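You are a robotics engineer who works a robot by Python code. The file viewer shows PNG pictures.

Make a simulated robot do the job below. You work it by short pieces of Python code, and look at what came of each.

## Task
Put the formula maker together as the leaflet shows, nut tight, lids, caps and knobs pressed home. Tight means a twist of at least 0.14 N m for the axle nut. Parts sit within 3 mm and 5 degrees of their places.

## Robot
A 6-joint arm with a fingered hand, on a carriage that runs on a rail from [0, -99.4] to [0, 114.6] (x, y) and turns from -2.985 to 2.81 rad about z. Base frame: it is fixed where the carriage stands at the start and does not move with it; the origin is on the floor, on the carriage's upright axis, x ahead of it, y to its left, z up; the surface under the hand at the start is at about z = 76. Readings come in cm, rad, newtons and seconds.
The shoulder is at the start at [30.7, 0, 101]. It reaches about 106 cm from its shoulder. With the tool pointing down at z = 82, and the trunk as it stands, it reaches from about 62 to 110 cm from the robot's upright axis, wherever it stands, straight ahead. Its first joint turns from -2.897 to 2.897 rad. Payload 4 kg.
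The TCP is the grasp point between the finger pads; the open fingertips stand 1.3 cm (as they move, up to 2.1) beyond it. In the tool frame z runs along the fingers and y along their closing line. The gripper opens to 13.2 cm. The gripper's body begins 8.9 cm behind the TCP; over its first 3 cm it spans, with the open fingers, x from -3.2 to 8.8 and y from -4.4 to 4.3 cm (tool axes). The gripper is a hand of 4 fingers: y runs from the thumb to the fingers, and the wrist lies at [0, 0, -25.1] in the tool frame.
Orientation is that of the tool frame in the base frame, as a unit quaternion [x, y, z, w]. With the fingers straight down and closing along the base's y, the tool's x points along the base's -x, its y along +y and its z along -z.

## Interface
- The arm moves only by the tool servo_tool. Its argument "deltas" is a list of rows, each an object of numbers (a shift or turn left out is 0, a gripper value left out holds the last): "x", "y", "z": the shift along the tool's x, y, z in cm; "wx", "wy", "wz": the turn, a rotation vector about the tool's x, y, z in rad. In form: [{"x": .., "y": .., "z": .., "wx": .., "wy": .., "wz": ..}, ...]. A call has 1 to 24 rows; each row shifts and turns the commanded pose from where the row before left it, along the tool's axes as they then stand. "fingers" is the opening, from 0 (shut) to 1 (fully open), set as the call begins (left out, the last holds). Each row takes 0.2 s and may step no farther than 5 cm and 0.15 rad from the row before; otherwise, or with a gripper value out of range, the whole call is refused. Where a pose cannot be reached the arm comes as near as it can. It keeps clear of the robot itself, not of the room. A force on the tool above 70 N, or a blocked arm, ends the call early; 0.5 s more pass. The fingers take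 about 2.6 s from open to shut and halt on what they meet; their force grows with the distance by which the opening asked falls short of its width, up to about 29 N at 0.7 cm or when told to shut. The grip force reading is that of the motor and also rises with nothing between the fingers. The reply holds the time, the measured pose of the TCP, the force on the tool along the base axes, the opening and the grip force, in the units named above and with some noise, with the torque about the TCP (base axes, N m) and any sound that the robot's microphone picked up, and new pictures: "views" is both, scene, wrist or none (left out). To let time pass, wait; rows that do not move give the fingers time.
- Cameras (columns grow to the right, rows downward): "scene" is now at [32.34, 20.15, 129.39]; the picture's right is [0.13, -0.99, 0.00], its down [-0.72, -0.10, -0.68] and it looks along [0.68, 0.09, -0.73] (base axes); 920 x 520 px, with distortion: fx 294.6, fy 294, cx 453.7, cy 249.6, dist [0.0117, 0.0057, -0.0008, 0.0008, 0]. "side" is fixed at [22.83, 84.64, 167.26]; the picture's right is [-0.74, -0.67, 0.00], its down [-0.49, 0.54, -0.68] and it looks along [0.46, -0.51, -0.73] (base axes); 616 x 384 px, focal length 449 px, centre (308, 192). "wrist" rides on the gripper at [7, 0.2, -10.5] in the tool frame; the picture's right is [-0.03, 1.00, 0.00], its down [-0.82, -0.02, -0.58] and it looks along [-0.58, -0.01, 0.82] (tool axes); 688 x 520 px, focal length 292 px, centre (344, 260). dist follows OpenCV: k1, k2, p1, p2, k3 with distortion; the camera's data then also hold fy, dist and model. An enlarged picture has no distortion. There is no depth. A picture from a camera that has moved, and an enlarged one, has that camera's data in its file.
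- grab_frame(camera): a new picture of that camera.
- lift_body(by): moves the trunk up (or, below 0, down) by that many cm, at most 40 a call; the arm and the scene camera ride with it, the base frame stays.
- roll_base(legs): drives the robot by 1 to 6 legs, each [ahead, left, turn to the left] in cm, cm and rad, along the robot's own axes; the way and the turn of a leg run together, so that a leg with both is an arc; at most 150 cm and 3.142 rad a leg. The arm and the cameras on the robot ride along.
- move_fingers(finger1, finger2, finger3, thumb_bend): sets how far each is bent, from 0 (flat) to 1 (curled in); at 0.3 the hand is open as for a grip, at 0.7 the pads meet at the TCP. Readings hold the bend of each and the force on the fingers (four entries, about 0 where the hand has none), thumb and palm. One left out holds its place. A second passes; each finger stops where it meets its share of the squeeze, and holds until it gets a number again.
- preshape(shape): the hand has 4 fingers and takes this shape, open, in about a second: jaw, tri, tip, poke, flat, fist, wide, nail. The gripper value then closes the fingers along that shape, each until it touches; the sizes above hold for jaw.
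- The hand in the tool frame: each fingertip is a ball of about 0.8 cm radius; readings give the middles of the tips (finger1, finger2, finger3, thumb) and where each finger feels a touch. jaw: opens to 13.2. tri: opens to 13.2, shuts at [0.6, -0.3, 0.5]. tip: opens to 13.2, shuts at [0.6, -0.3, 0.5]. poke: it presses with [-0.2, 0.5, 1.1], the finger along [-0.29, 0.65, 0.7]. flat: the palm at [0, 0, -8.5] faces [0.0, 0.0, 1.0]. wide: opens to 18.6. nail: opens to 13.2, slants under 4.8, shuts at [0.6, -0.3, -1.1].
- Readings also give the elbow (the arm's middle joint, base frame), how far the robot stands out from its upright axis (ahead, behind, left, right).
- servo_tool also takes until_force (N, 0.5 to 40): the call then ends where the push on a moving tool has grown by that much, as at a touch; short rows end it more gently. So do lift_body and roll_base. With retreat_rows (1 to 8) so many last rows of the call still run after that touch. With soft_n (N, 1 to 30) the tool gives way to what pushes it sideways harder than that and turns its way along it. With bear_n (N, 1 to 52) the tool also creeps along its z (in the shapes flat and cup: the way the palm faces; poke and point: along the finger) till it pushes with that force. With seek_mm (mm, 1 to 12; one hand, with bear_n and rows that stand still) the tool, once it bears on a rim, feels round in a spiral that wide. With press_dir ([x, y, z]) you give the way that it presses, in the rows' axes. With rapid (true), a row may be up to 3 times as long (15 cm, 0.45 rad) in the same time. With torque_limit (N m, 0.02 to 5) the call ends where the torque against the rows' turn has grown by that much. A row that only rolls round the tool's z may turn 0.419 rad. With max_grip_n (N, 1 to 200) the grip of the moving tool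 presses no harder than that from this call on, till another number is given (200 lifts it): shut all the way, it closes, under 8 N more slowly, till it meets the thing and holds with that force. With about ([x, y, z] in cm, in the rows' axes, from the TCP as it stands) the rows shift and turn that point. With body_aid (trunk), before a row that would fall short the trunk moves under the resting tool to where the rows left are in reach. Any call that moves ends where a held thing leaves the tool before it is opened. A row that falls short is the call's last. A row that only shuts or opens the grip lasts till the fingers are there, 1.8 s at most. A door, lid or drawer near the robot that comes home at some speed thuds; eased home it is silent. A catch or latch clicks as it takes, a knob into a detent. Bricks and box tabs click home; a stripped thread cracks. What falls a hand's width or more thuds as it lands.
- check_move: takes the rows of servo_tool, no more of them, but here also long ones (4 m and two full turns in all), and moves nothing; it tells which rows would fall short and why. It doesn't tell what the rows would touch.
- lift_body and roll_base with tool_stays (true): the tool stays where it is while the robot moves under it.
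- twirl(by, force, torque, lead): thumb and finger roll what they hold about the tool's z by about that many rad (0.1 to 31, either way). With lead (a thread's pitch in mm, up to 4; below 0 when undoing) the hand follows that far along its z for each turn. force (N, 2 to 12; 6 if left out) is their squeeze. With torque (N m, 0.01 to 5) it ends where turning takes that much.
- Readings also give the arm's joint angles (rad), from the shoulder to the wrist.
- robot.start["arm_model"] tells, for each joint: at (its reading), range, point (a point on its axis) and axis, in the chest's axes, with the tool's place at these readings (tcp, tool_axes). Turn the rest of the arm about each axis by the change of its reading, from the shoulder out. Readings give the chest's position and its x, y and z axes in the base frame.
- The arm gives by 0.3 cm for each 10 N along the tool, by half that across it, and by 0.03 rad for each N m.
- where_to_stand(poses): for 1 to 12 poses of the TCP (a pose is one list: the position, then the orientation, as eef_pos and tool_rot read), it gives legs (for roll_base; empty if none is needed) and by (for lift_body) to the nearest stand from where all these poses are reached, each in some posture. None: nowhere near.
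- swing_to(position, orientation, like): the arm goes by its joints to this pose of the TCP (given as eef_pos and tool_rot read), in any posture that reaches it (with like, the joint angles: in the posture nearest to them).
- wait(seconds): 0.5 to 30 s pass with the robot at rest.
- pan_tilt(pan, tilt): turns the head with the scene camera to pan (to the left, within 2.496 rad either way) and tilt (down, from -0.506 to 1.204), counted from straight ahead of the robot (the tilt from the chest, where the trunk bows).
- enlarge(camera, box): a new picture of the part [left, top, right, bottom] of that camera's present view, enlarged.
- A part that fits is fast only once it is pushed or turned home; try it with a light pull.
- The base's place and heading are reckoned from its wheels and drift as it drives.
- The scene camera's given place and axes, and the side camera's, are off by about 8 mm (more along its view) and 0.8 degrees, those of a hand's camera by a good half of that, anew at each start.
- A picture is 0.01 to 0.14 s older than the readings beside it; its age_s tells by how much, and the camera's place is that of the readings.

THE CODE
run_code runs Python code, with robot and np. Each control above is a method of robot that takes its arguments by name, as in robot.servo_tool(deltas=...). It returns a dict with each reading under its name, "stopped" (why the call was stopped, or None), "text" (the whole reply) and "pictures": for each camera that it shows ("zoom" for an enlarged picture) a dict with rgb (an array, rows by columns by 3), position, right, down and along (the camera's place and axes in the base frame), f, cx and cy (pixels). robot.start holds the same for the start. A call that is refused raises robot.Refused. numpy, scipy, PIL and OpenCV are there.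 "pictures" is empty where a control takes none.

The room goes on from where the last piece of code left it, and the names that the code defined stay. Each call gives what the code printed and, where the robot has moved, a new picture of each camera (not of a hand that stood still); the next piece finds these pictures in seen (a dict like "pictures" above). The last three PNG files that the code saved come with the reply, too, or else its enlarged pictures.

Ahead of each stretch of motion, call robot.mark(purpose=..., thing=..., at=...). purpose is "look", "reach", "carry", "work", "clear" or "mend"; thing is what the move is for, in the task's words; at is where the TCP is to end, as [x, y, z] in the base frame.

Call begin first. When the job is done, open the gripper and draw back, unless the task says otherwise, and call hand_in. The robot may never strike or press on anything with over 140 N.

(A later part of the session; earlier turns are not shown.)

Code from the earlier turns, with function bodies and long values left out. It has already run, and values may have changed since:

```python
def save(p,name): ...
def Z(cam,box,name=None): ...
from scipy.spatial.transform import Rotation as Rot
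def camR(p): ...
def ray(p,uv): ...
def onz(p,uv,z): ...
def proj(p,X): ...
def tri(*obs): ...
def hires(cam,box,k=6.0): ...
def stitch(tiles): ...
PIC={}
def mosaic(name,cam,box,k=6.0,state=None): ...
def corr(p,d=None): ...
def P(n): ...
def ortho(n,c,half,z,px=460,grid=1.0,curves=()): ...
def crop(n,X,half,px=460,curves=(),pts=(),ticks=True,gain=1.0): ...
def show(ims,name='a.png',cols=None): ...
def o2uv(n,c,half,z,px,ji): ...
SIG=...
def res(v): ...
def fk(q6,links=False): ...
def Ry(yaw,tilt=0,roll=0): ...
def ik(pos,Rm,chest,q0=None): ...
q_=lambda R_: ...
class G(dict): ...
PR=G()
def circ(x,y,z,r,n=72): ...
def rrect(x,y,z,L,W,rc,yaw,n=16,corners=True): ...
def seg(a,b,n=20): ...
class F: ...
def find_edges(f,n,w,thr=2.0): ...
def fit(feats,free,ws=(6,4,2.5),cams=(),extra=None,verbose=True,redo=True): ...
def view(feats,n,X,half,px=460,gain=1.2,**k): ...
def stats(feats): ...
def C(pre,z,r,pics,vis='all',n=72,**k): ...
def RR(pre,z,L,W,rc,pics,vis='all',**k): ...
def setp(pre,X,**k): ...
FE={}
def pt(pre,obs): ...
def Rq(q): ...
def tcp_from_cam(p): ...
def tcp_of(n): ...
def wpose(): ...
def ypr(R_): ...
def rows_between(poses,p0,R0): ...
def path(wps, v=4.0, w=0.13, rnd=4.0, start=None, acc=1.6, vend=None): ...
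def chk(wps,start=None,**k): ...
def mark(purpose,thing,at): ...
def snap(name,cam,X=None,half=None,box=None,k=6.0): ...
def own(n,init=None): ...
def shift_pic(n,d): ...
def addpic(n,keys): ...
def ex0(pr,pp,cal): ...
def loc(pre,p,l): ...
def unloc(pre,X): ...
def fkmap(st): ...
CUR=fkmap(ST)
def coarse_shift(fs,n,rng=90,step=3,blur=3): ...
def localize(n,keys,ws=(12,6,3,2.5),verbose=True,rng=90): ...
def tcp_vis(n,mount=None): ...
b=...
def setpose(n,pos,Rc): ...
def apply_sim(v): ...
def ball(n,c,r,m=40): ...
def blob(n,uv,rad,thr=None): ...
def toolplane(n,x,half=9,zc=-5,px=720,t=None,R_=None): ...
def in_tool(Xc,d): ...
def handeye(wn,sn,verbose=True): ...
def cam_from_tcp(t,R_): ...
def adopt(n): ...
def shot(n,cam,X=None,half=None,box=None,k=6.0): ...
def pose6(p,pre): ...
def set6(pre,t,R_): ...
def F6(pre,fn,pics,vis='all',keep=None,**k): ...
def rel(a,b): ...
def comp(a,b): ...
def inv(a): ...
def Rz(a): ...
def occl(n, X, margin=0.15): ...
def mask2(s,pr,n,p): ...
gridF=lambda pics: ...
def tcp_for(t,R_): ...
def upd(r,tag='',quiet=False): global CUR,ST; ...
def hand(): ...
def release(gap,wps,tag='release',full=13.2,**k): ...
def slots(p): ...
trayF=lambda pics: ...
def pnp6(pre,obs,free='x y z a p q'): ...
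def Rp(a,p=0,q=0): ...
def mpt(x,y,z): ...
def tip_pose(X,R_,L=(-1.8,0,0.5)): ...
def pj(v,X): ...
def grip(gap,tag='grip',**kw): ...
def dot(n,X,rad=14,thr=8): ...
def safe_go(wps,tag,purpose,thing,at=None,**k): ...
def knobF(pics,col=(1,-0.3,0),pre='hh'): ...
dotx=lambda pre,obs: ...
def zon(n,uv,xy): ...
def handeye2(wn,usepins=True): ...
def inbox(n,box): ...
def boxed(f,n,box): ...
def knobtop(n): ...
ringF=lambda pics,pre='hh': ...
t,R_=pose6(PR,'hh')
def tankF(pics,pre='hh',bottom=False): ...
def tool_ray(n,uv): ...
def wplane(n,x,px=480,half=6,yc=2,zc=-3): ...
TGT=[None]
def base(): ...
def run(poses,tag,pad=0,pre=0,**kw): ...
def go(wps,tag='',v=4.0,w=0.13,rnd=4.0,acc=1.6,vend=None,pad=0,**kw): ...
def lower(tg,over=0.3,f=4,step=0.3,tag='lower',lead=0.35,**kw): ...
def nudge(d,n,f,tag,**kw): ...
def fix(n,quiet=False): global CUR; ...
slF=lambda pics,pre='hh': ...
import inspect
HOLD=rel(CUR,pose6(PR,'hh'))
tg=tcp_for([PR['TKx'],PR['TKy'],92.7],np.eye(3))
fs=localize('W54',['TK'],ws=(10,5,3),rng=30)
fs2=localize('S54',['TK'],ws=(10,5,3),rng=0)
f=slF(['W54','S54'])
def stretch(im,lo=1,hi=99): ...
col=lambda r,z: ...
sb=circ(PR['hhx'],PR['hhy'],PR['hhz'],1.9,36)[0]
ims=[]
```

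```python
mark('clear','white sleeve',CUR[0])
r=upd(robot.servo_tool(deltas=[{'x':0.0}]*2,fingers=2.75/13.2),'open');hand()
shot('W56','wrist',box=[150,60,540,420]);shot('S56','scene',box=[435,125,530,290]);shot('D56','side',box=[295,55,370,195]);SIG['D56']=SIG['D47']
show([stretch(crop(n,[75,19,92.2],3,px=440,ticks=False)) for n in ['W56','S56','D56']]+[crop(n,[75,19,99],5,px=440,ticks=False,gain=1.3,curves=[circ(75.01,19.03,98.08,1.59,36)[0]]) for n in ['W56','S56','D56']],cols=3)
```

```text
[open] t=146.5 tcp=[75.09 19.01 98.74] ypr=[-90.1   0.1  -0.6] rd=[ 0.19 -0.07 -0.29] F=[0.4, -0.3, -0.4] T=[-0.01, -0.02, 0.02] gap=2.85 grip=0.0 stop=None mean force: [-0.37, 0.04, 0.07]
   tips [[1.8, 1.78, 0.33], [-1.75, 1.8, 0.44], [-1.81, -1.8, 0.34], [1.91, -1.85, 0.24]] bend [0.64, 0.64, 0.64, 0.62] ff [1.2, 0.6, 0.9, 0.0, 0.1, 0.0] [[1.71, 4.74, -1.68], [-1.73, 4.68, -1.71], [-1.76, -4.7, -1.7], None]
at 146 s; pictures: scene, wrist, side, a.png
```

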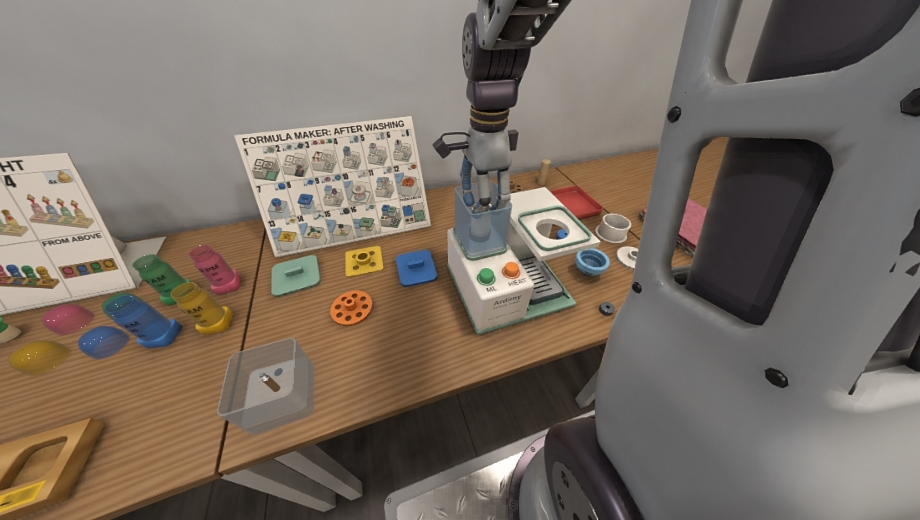

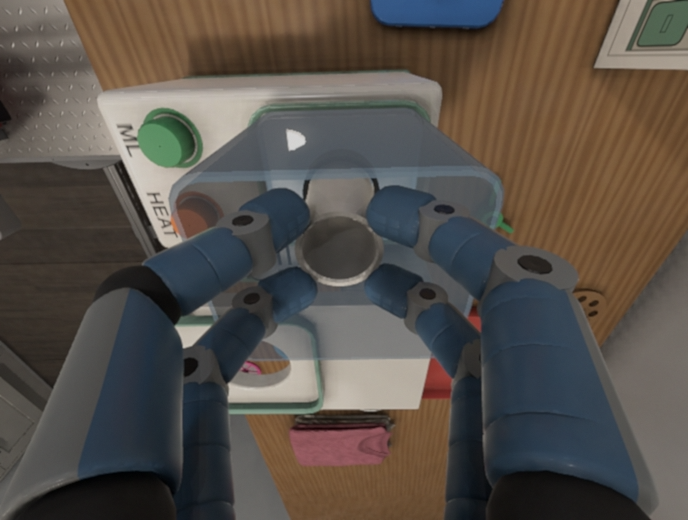

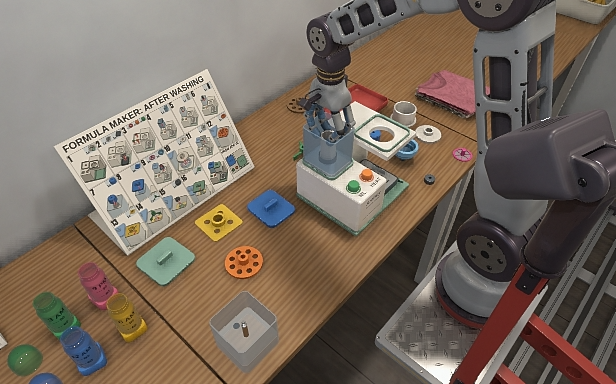

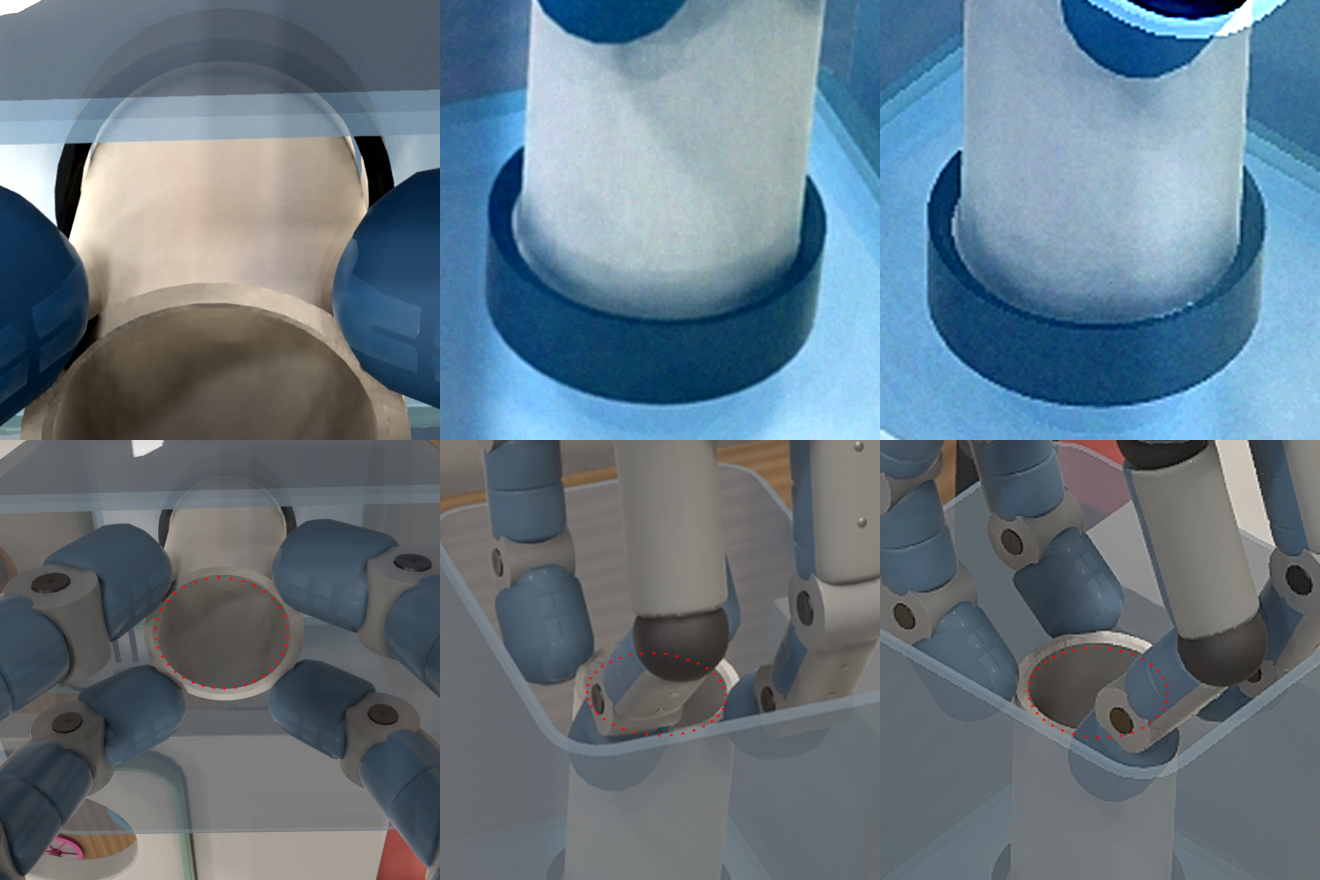

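```python
X=np.array([95.5,-2,80.5])
cands=[]
for n in PIC:
    p=P(n);d=(X-p['position'])@camR(p)[:,2]
    if d<=0: continue
    uv=proj(p,X);h,w=p['rgb'].shape[:2]
    if 0<uv[0]<w and 0<uv[1]<h: cands.append((n,round(p['f']/d,1)))
print(cands)
show([crop(n,X,8,px=330,gain=1.6) for n,_ in cands][:16],cols=4)
```

```text
[('S0', np.float64(23.1)), ('D0', np.float64(19.2)), ('W0', np.float64(30.5)), ('S1', np.float64(23.8)), ('W1', np.float64(30.4)), ('S2', np.float64(29.9)), ('W16', np.float64(44.6)), ('W17', np.float64(46.3)), ('W22', np.float64(41.7)), ('S22', np.float64(29.9)), ('W28', np.float64(52.1)), ('S28', np.float64(29.9)), ('W37', np.float64(50.3)), ('S37', np.float64(29.8)), ('S38', np.float64(29.8)), ('S40', np.float64(19.8)), ('W40', np.float64(32.9)), ('S42', np.float64(19.8)), ('S43', np.float64(19.8)), ('W47', np.float64(42.9)), ('S47', np.float64(19.8)), ('D47', np.float64(19.2)), ('S48', np.float64(19.8)), ('D48', np.float64(19.2)), ('W49', np.float64(40.1)), ('S49', np.float64(19.8)), ('D49', np.float64(19.2)), ('S52', np.float64(19.8)), ('W53', np.float64(36.8)), ('S53', np.float64(19.8)), ('D53', np.float64(19.2)), ('W54', np.float64(44.5)), ('S54', np.float64(19.8)), ('D54', np.float64(19.2)), ('W55', np.float64(45.3)), ('S55', np.float64(19.8)), ('D55', np.float64(19.2)), ('W56', np.float64(45.2)), ('S56', np.float64(19.8)), ('D56', np.float64(19.2))]
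at 146 s; pictures: a.png
```

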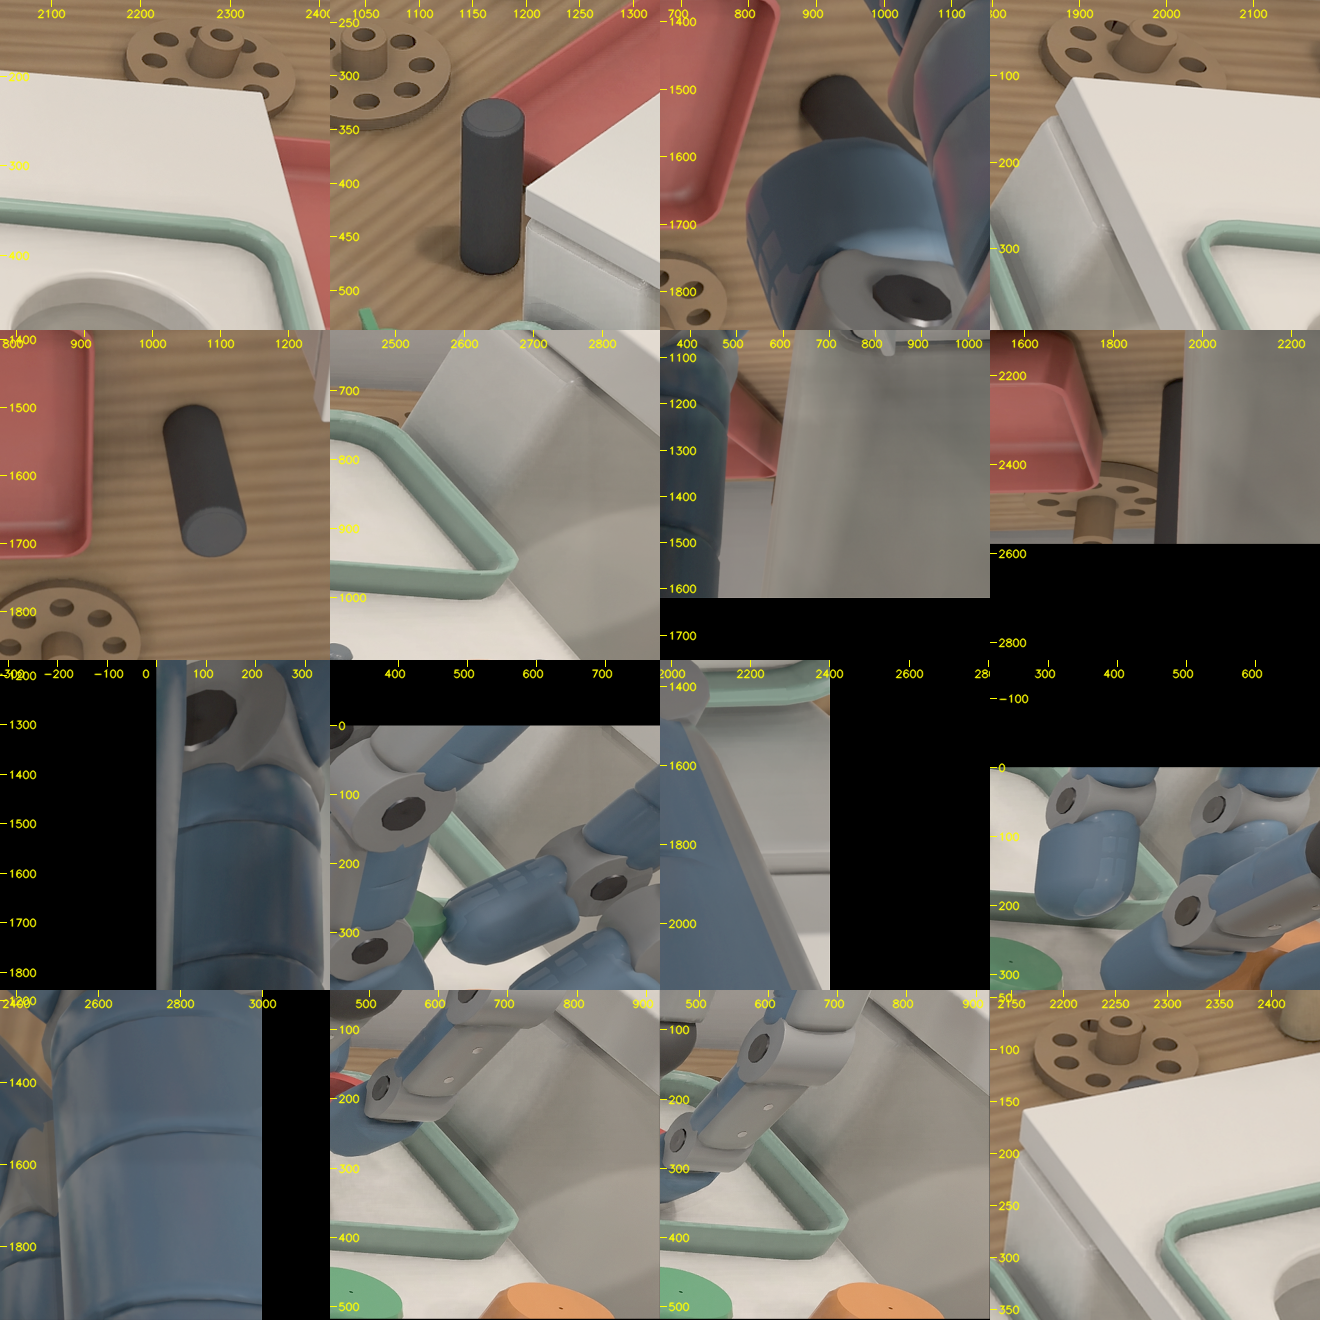

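```python
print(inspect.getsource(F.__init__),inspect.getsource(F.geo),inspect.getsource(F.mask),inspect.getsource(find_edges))
show([crop(n,[95.5,-2,80.5],6,px=440,gain=1.9) for n in ['D0','W1','W40']])
```

```text
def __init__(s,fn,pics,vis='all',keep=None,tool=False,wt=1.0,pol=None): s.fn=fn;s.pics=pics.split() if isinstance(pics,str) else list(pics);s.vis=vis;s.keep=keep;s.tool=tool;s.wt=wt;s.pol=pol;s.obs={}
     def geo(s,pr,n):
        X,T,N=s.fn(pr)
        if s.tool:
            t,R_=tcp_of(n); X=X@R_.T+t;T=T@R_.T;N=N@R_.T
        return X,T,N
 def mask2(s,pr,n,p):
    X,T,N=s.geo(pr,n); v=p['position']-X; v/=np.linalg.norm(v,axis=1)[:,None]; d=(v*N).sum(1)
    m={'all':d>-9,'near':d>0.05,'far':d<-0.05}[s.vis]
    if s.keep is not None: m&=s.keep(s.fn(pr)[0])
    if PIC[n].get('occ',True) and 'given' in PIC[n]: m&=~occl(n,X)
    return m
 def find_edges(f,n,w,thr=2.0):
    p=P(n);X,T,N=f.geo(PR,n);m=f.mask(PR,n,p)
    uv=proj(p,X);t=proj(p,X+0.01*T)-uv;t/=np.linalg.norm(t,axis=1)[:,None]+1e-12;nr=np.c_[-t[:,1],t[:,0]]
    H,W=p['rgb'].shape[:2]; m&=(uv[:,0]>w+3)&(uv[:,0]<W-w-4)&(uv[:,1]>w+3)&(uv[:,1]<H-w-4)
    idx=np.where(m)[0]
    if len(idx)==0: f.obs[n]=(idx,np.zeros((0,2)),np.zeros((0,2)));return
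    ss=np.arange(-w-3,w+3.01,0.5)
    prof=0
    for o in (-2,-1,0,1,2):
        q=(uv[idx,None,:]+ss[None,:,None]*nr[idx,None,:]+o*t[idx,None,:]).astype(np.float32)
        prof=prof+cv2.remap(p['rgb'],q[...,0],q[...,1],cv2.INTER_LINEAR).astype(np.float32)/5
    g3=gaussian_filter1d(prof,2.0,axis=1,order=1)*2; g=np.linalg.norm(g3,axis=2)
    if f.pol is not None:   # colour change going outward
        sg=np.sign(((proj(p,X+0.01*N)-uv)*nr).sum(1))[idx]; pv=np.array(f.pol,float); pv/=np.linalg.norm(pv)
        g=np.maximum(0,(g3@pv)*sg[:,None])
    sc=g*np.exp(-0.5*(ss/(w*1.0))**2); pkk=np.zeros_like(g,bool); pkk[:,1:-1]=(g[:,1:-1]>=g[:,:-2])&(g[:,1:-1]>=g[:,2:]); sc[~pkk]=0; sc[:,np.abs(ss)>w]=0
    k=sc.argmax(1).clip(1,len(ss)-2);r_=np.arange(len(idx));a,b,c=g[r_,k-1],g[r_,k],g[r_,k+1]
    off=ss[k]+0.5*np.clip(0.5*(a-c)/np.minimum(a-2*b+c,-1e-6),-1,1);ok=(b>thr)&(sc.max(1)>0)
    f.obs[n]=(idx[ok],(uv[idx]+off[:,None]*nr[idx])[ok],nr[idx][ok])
at 146 s; pictures: a.png
```

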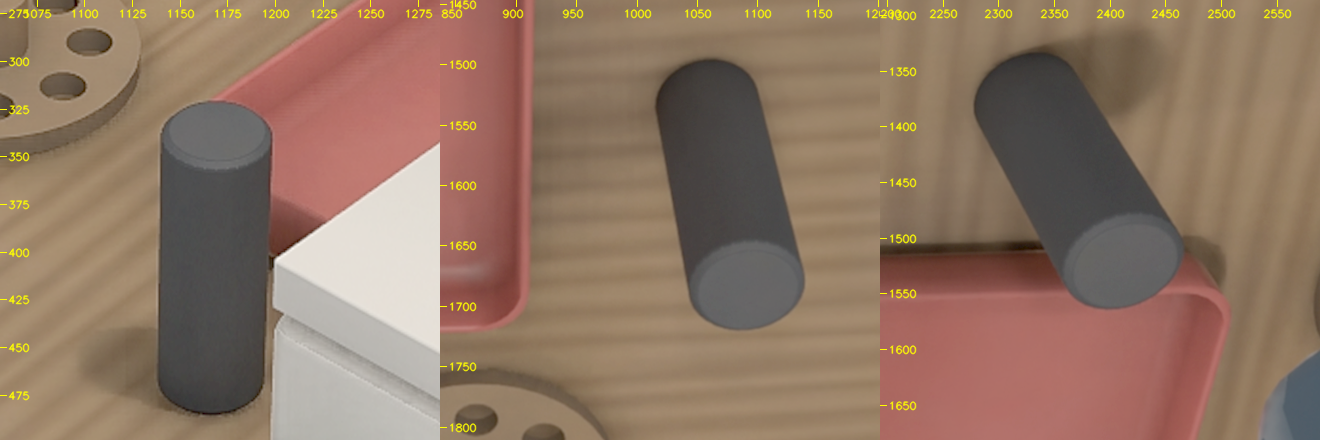

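```python
def silF(pre,r,z0,z1,n,pol=None,m=14):
    cam=P(n)['position'].copy()
    def g(p):
        t,R_=pose6(p,pre);rr=r(p);c=R_.T@(cam-t);d=np.hypot(c[0],c[1]);a0=np.arctan2(c[1],c[0]);da=np.arccos(min(1,rr/d))
        zs=np.linspace(z0(p),z1(p),m);Xs=[];Ns=[]
        for a in (a0+da,a0-da):
            N=np.array([np.cos(a),np.sin(a),0]);Xs.append(rr*N+np.outer(zs,[0,0,1]));Ns.append(np.tile(N,(m,1)))
        X=np.vstack(Xs);N=np.vstack(Ns);T=np.tile([0,0,1.],(2*m,1))
        return X@R_.T+t,T@R_.T,N@R_.T
    return F(g,[n],'all',pol=pol)
def fiF(pics,pre='fi',top=True,bot=True,z0=0.6):
    o=[silF(pre,lambda p:p.fiR,lambda p:z0,lambda p:p.fiH-0.6,n,pol=(1,1,1)) for n in pics]
    if top: o.append(F6(pre,lambda p:circ(0,0,p.fiH-0.2,p.fiR),pics,'near',pol=(-1,-1,-1)))
    if bot: o.append(F6(pre,lambda p:circ(0,0,0.2,p.fiR),pics,'near',pol=(1,1,1)))
    return o
b=onz(P('W1'),[1058,1535],76.6);t=tri([(P('W1'),[1091,1682]),(P('D0'),[1169,338]),(P('W40'),[2412,1520])]) if True else None
print(b,t)
```

```text
Traceback (most recent call last):
  File "code104", line 16, in <module>
    b=onz(P('W1'),[1058,1535],76.6);t=tri([(P('W1'),[1091,1682]),(P('D0'),[1169,338]),(P('W40'),[2412,1520])]) if True else None
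                                      ~~~^^^^^^^^^^^^^^^^^^^^^^^^^^^^^^^^^^^^^^^^^^^^^^^^^^^^^^^^^^^^^^^^^^^^^
  File "code6", line 29, in tri
    for p,uv in obs:
        ^^^^
ValueError: too many values to unpack (expected 2)
at 146 s; pictures: none, as the robot has not moved
```

```python
t=tri((P('W1'),[1091,1682]),(P('D0'),[1169,338]),(P('W40'),[2412,1520]));print(b,t)
t=t[0] if isinstance(t,tuple) else t
set6('fi',[t[0],t[1],76.49],np.eye(3));PR['fiR']=1.45;PR['fiH']=float(t[2]-76.49)
f=fiF(['D0','W1','W40'])
fit(f,'fix fiy fiR fiH',ws=(8,5,3));stats(f)
show([view(f,n,[95.5,-2,80.5],6,px=440,gain=1.9) for n in ['D0','W1','W40']])
```

```text
[94.47  -0.315 76.6  ] (array([94.307, -0.326, 84.855]), [0.06, 0.06, 0.03])
fix=94.30(0.01) fiy=-0.33(0.01) fiR=1.48(0.01) fiH=8.62(0.02)
0 D0:26/0.1 | 1 W1:28/0.3 | 2 W40:24/0.4 | 3 D0:31/0.5 W1:30/0.5 W40:32/0.8 | 4 D0:35/1.0 W1:33/0.7 W40:32/0.6 |
at 146 s; pictures: a.png
```

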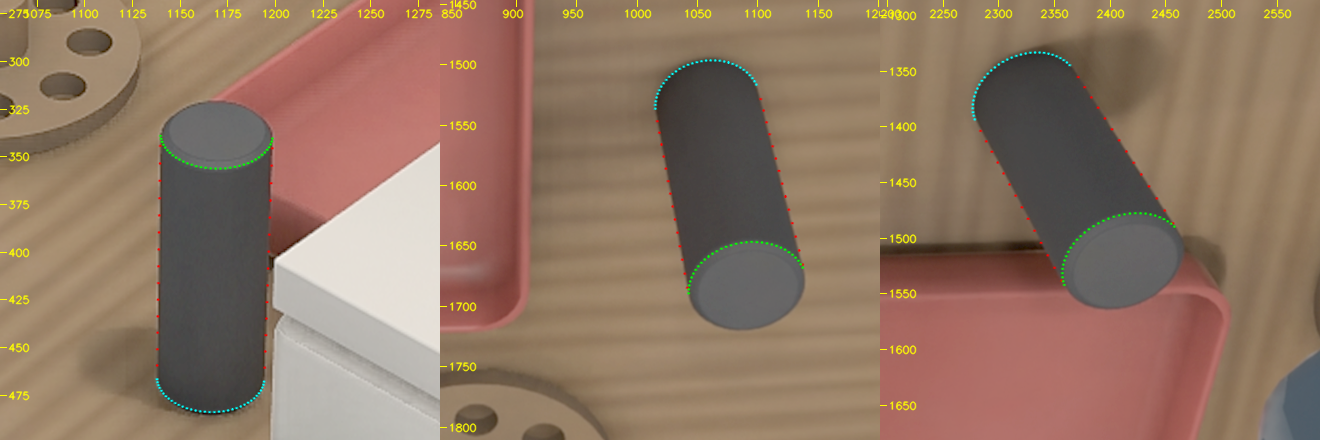

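```python
FE['fi']=fiF([]);R90=Ry(-90)
p0=CUR[0].copy()
r=safe_go([([p0[0],p0[1],106.5],R90),([90,3,103],R90),([94.3,-0.33,96],R90),([94.3,-0.33,88.5],R90)],'to filter','reach','black filter',at=[94.3,-0.33,85.0],rnd=[3,5,4])
hand()
shot('W57','wrist');shot('S57','scene',box=[435,165,530,290]);shot('D57','side',box=[295,75,390,195]);SIG['D57']=SIG['D47']
f=fiF(['W57'])
show([view(f,'W57',[94.3,-0.33,82],6,px=440,gain=1.6),crop('S57',[75,19,96],7,px=440,curves=[circ(75.01,19.03,98.08,1.59,36)[0]]),crop('D57',[75,19,96],7,px=440,curves=[circ(75.01,19.03,98.08,1.59,36)[0]])])
```

```text
rows 14 margin 0.58
[to filter] t=149.7 tcp=[94.35 -0.36 88.63] ypr=[-90.1  -0.1   0.2] rd=[ 0.1  -0.03 -0.37] F=[0.4, 0.6, -0.3] T=[0.0, -0.02, -0.04] gap=2.77 grip=0.0 stop=None 
   err [ 0.05 -0.03  0.13]
   tips [[1.83, 2.11, 0.49], [-1.82, 2.19, 0.48], [-1.83, -2.16, 0.49], [1.78, -2.13, 0.47]] bend [0.62, 0.62, 0.62, 0.62] ff [0.0, 0.1, 0.0, 0.0, 0.0, 0.0] 
Traceback (most recent call last):
  File "code106", line 5, in <module>
    shot('W57','wrist');shot('S57','scene',box=[435,165,530,290]);shot('D57','side',box=[295,75,390,195]);SIG['D57']=SIG['D47']
    ~~~~^^^^^^^^^^^^^^^
  File "code32", line 12, in shot
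    snap(n,cam,X,half,box,k);return adopt(n)
    ~~~~^^^^^^^^^^^^^^^^^^^^
  File "code18", line 67, in snap
    X=np.array(X,float); uv=proj(p,X); h=half*p['f']/((X-p['position'])@camR(p)[:,2]); W,H=SZ[cam]
                                         ~~~~^~~~~~~
TypeError: unsupported operand type(s) for *: 'NoneType' and 'float'
at 150 s; pictures: scene, wrist, side
```

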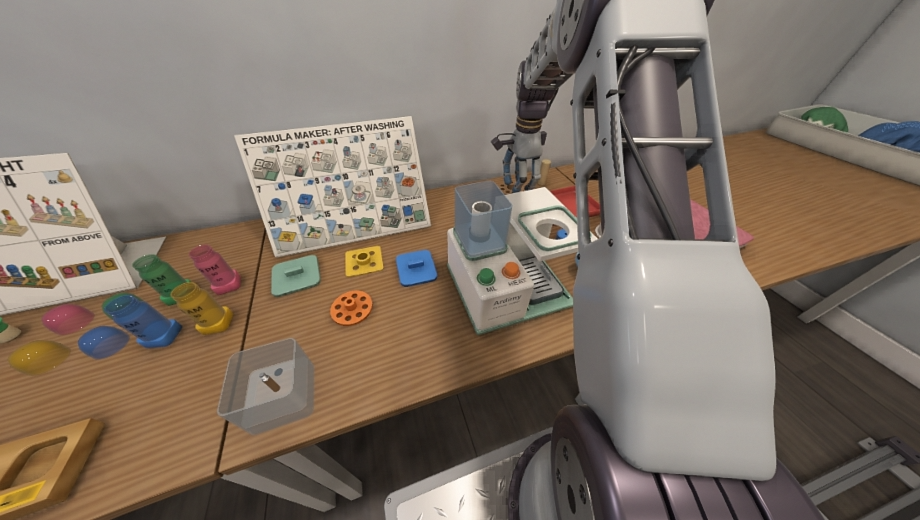

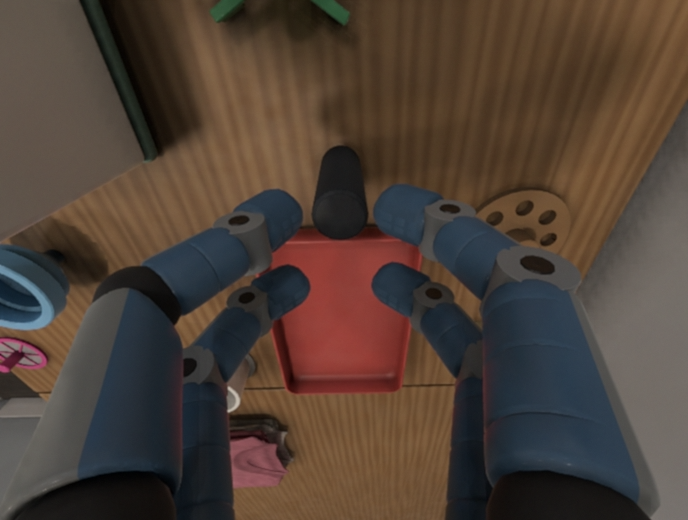

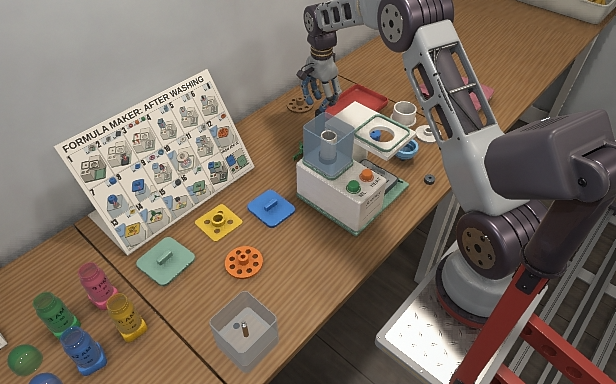

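```python
WB=[150,60,540,420]
shot('W57','wrist',box=WB);shot('S57','scene',box=[435,165,530,290]);shot('D57','side',box=[295,75,390,195]);SIG['D57']=SIG['D47']
f=localize('W57',['fi'],ws=(10,5,3),rng=30) if False else fiF(['W57'])
set6('hh',[PR['fix'],PR['fiy'],76.49],np.eye(3));f=fiF(['W57'],'hh');fit(f,'hhx hhy',ws=(14,6,3));stats(f)
fs2=localize('S57',['TK'],ws=(6,3),rng=0);fs3=localize('D57',['TK'],ws=(6,3),rng=0)
set6('SL',[PR['TKx'],PR['TKy'],90.87],np.eye(3))
slT=lambda pics,pre='SL':[F6(pre,lambda p:circ(0,0,p.slz-p.slb,p.slri),pics,pol=(1,1,1))]
g=slT(['S57','D57']);fit(g,'SLx SLy SLz',ws=(6,3));stats(g)
show([view(f,'W57',[94.3,-0.33,82],6,px=440,gain=1.6),view(fs2+g,'S57',[75,19,96],7,px=440),view(fs3+g,'D57',[75,19,96],7,px=440)])
```

```text
hhx=94.37(0.01) hhy=-0.22(0.01)
0 W57:21/0.5 | 1 W57:16/3.7 | 2 W57:26/0.8 | 

S57 [ 0.008  0.002 -0.002 -0.     0.    -0.   ] [0.027 0.027 0.046 0.    0.    0.001]
0 S57:74/0.1 | 1 S57:2/1.2 | 

D57 [ 0.003  0.001 -0.001 -0.     0.    -0.   ] [0.023 0.023 0.03  0.    0.    0.   ]
0 D57:74/0.1 | 1 D57:3/2.0 | 
SLx=74.98(0.04) SLy=18.99(0.03) SLz=90.96(0.03)
0 S57:72/0.1 D57:72/0.1 |
at 150 s; pictures: a.png
```

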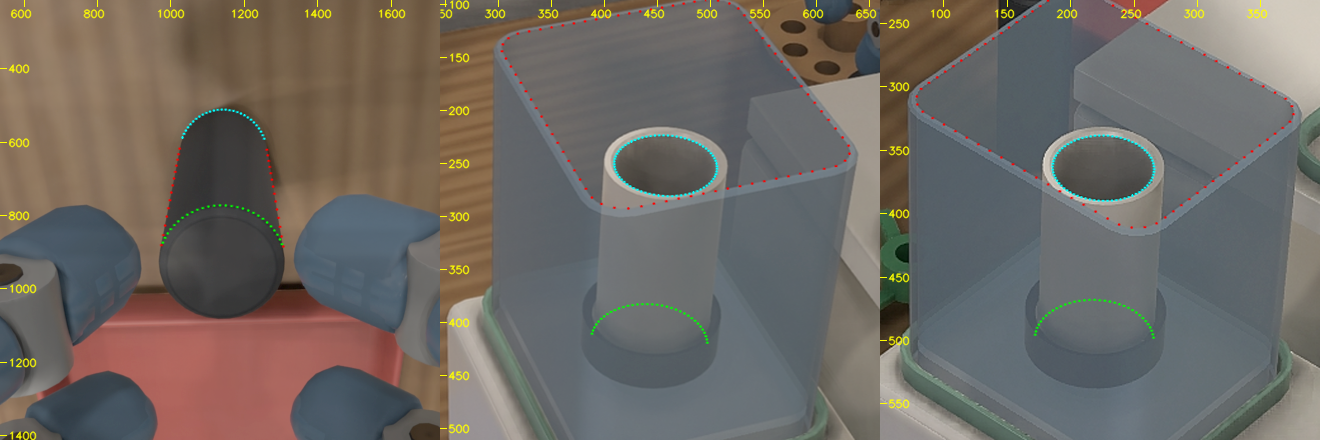

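```python
r=go([([94.37,-0.22,84.95],R90)],'down',v=2.0,vend=0.5)
if np.linalg.norm(CUR[0][:2]-[94.37,-0.22])<0.25:
    r=upd(robot.servo_tool(deltas=[{'x':0.0}],fingers=0.3/13.2,max_grip_n=10),'grip');hand()
shot('W58','wrist',box=WB)
f=fiF(['W58'],'hh')
show([view(f,'W58',[94.3,-0.33,82],6,px=640,gain=1.6)])
```

```text
[down] t=151.0 tcp=[94.34 -0.13 85.03] ypr=[-90.2  -0.1   0.1] rd=[ 0.16 -0.2  -0.37] F=[0.0, -0.2, 0.1] T=[0.0, 0.01, 0.03] gap=2.77 grip=0.0 stop=None 
   err [-0.03  0.09  0.08]
[grip] t=152.7 tcp=[94.3  -0.12 85.  ] ypr=[-90.   -0.1   0.1] rd=[ 0.21 -0.22 -0.32] F=[0.0, -1.5, -0.4] T=[0.02, -0.01, 0.04] gap=0.49 grip=8.7 stop=None mean force: [-0.13, 0.06, 0.08]
   tips [[1.76, 0.65, 0.22], [-1.79, 0.92, 0.34], [-1.91, -1.09, 0.42], [1.92, -0.59, 0.46]] bend [0.71, 0.7, 0.69, 0.69] ff [8.5, 6.9, 7.4, 0.0, 0.1, 0.0] [[1.53, 0.29, 0.41], [-1.41, 0.63, 0.46], [-1.38, -0.66, 0.44], None]
at 153 s; pictures: scene, wrist, side, a.png
```

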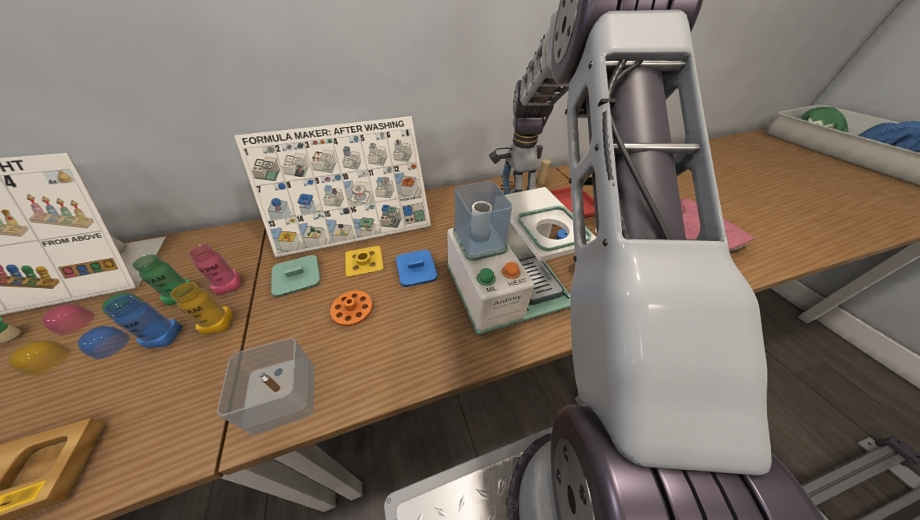

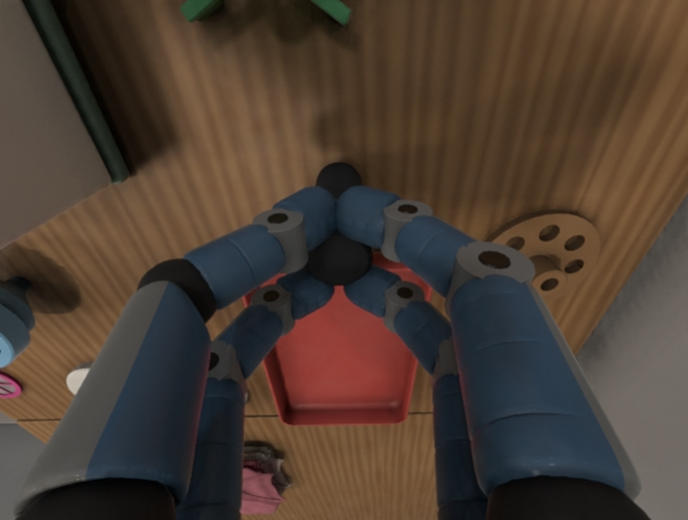

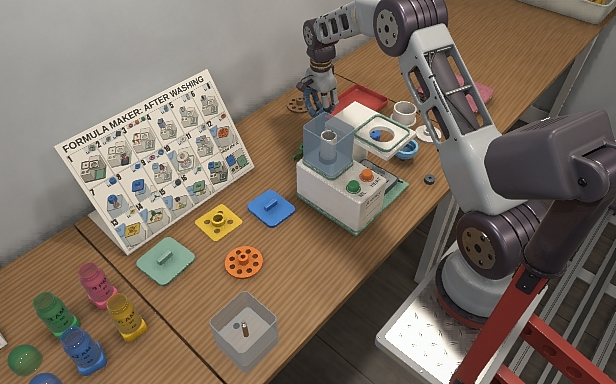

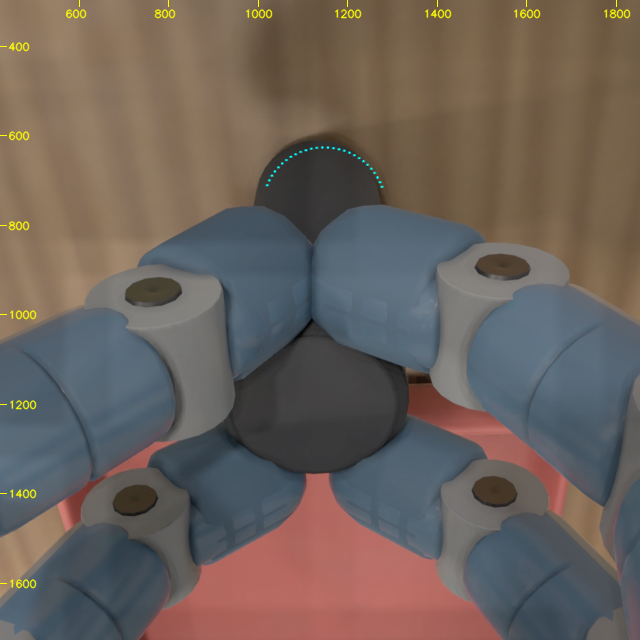

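```python
fit(fiF(['W58'],'hh',top=False)[1:],'hhx hhy',ws=(30,12,5,3))
HOLD=rel(CUR,pose6(PR,'hh'));print(np.round(HOLD[0],2))
p0=CUR[0].copy()
r=safe_go([([p0[0],p0[1],102],R90),([88.5,5.5,111],R90),([75.0,18.85,110.5],R90)],'carry','carry','black filter',at=[75.0,19.0,99.6],rnd=6)
hand()
SB=[435,125,530,290];DB=[295,55,370,195]
def shots(i,wb=WB,sb=None,db=None):
    shot('W%d'%i,'wrist',box=wb)
    if sb: shot('S%d'%i,'scene',box=sb)
    if db: shot('D%d'%i,'side',box=db);SIG['D%d'%i]=SIG['D47']
shots(59,WB,SB,DB)
set6('hh',*comp(CUR,HOLD));print(np.round(pose6(PR,'hh')[0],2))
f=fiF(['W59','S59','D59'],'hh',top=False)
show([view(f,'W59',[75,19,100],6,px=440,gain=1.4),view(f,'S59',[75,19,104],8,px=440),view(f,'D59',[75,19,104],8,px=440)])
```

```text
hhx=94.21(0.01) hhy=-0.05(0.01)
[ 0.08 -0.1   8.51]
rows 15 margin 0.64
[carry] t=156.1 tcp=[ 74.95  18.81 110.46] ypr=[-90.1  -0.1   0.2] rd=[ 0.22 -0.1  -0.24] F=[-0.5, 0.6, -0.5] T=[0.03, -0.01, 0.02] gap=0.47 grip=6.2 stop=None 
   err [-0.05 -0.04 -0.04]
   tips [[1.76, 0.65, 0.22], [-1.79, 0.92, 0.34], [-1.91, -1.09, 0.42], [1.94, -0.61, 0.37]] bend [0.71, 0.7, 0.69, 0.7] ff [7.7, 6.6, 6.3, 0.1, 6.9, 0.0] [[1.45, 0.37, 0.4], [-1.4, 0.61, 0.4], [-1.35, -0.84, 0.42], [1.46, -0.34, 0.47]]
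[ 74.87  18.87 101.95]
at 156 s; pictures: scene, wrist, side, a.png
```

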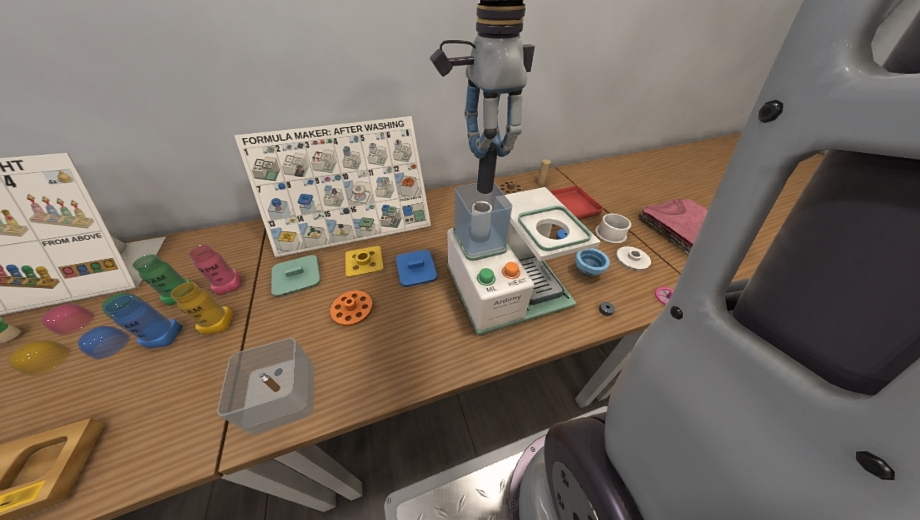

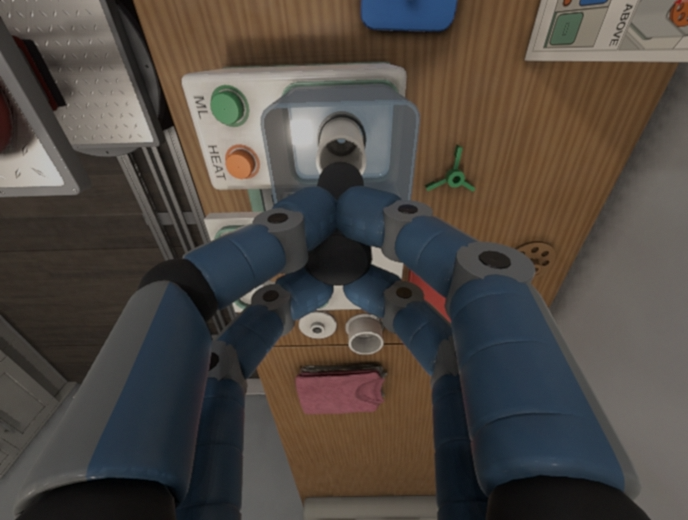

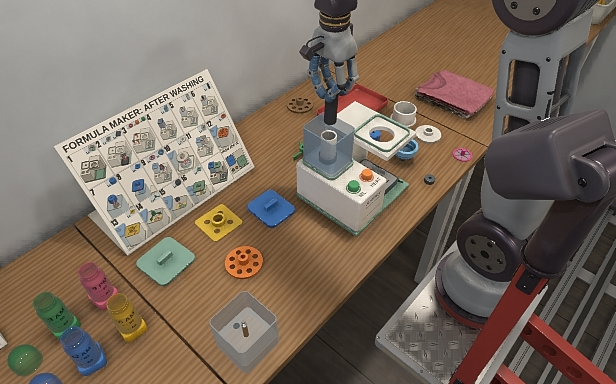

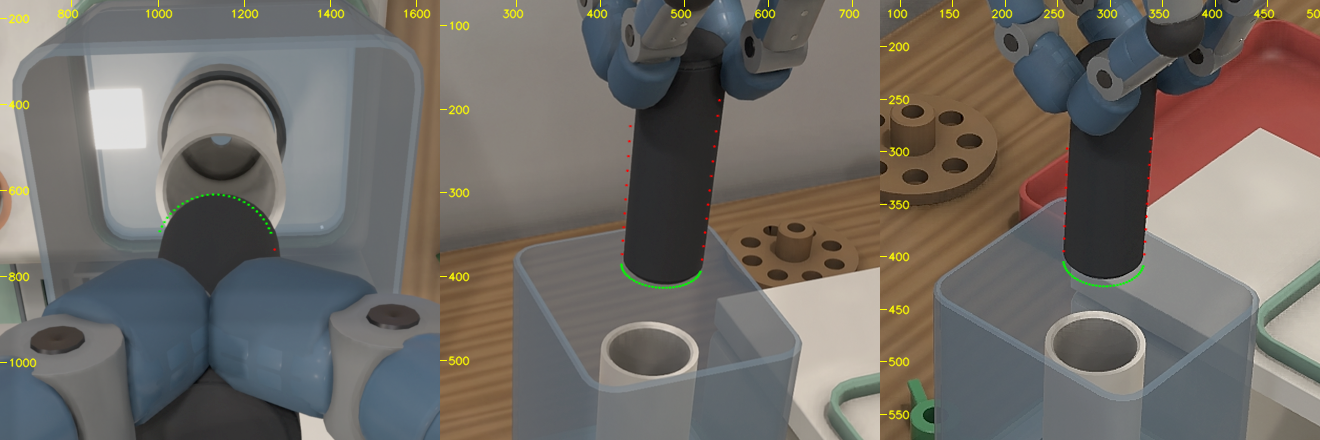

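```python
FE['SL']=slT([])
PIC['W59']['occ']=True
fw=localize('W59',[('TK',[0]),'SL'],ws=(10,5,3),rng=30);fix('W59')
fs2=localize('S59',[('TK',[0]),'SL'],ws=(6,3),rng=0);fs3=localize('D59',[('TK',[0]),'SL'],ws=(6,3),rng=0)
f=fiF(['W59','S59','D59'],'hh',top=False)
fit(f,'hhx hhy hhz hhp hhq',ws=(12,6,3));stats(f)
show([view(f+fw,'W59',[75,19,100],6,px=440,gain=1.4),view(f+fs2,'S59',[75,19,104],8,px=440),view(f+fs3,'D59',[75,19,104],8,px=440)])
```

```text
coarse 1.5485590136411933 3 -21

W59 [-0.023  0.237  0.056 -0.001  0.    -0.   ] [0.032 0.032 0.022 0.001 0.001 0.001]
0 W59:25/0.3 | 1 W59:45/1.3 | 
fix W59 tcp [ 74.92  18.58 110.55] [-90.1  -0.2   0.1] cor [-0.25 -0.17  0.48] [ 0.1 -1.4  0.1]

S59 [ 0.003  0.002 -0.004 -0.     0.    -0.   ] [0.026 0.026 0.046 0.    0.    0.001]
0 S59:61/0.1 | 1 S59:72/0.1 | 

D59 [ 0.002  0.002  0.001 -0.     0.     0.   ] [0.023 0.022 0.03  0.    0.    0.   ]
0 D59:57/0.1 | 1 D59:72/0.1 | 
hhx=74.90(0.02) hhy=18.79(0.02) hhz=102.16(0.03) hhp=0.46(0.73) hhq=1.15(0.52)
0 W59:1/1.8 | 1 S59:22/0.1 | 2 D59:20/0.5 | 3 W59:6/1.2 S59:28/1.2 D59:34/0.6 |
at 156 s; pictures: a.png
```

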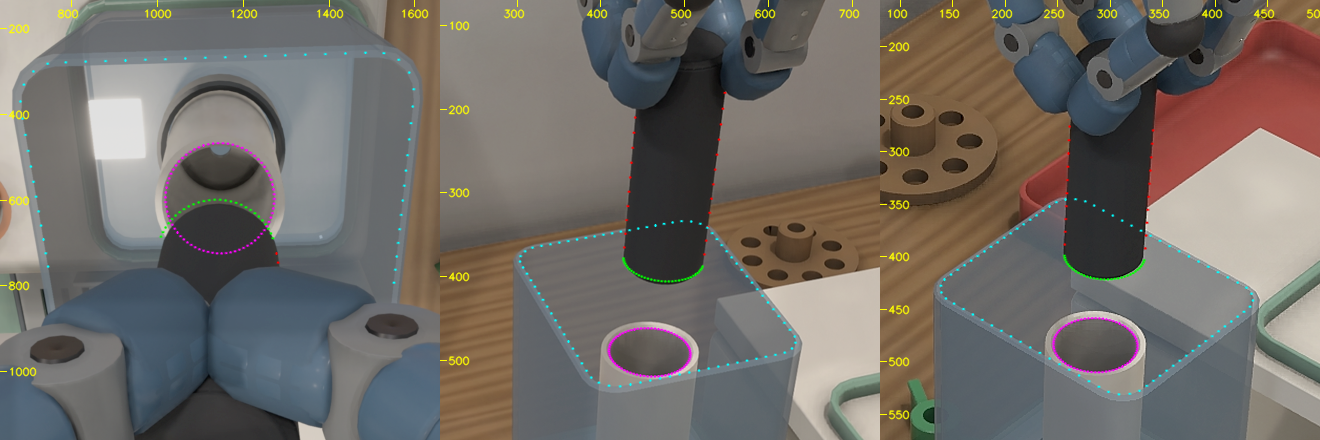

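```python
HOLD=rel(CUR,pose6(PR,'hh'));print(np.round(HOLD[0],2))
tg=tcp_for([PR['SLx'],PR['SLy'],98.75],np.eye(3));print(tg[0],ypr(tg[1]))
r=go([(tg[0]+[0,0,1.5],tg[1]),tg],'down',v=1.6,rnd=1,vend=0.4);hand()
shots(60,WB,SB,DB)
set6('hh',*comp(CUR,HOLD));print(np.round(pose6(PR,'hh')[0],2))
f=fiF(['S60','D60'],'hh',top=False)
fit(f,'hhx hhy hhz hhp hhq',ws=(8,5,3));stats(f)
show([crop(n,[75,19,98.4],3,px=440,ticks=False,gain=1.3) for n in ['W60','S60','D60']]+[view(f,n,[75,19,101],7,px=440) for n in ['W60','S60','D60']],cols=3)
```

```text
[ 0.23 -0.04  8.39]
[ 74.935  18.953 107.141] [-90.033  -1.321   0.608]
[down] t=157.4 tcp=[ 75.02  18.85 107.24] ypr=[-90.2  -1.    0.6] rd=[ 0.29  0.06 -0.4 ] F=[-0.7, -0.1, -0.4] T=[-0.02, -0.01, 0.02] gap=0.52 grip=8.5 stop=None 
   err [ 0.08 -0.1   0.1 ]
   tips [[1.76, 0.65, 0.22], [-1.83, 0.79, 0.43], [-1.91, -1.09, 0.42], [1.87, -0.56, 0.36]] bend [0.71, 0.7, 0.69, 0.69] ff [9.6, 7.7, 7.6, 0.0, 8.4, 0.0] [[1.51, 0.2, 0.35], [-1.4, 0.5, 0.37], [-1.38, -0.82, 0.42], [1.55, -0.37, 0.44]]
[75.06 18.94 98.85]
hhx=75.12(0.05) hhy=18.93(0.04) hhz=98.71(0.04) hhp=-1.28(0.96) hhq=-0.64(0.66)
0 S60:22/0.0 | 1 D60:20/0.2 | 2 S60:30/0.3 D60:34/0.2 |
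at 157 s; pictures: scene, wrist, side, a.png
```

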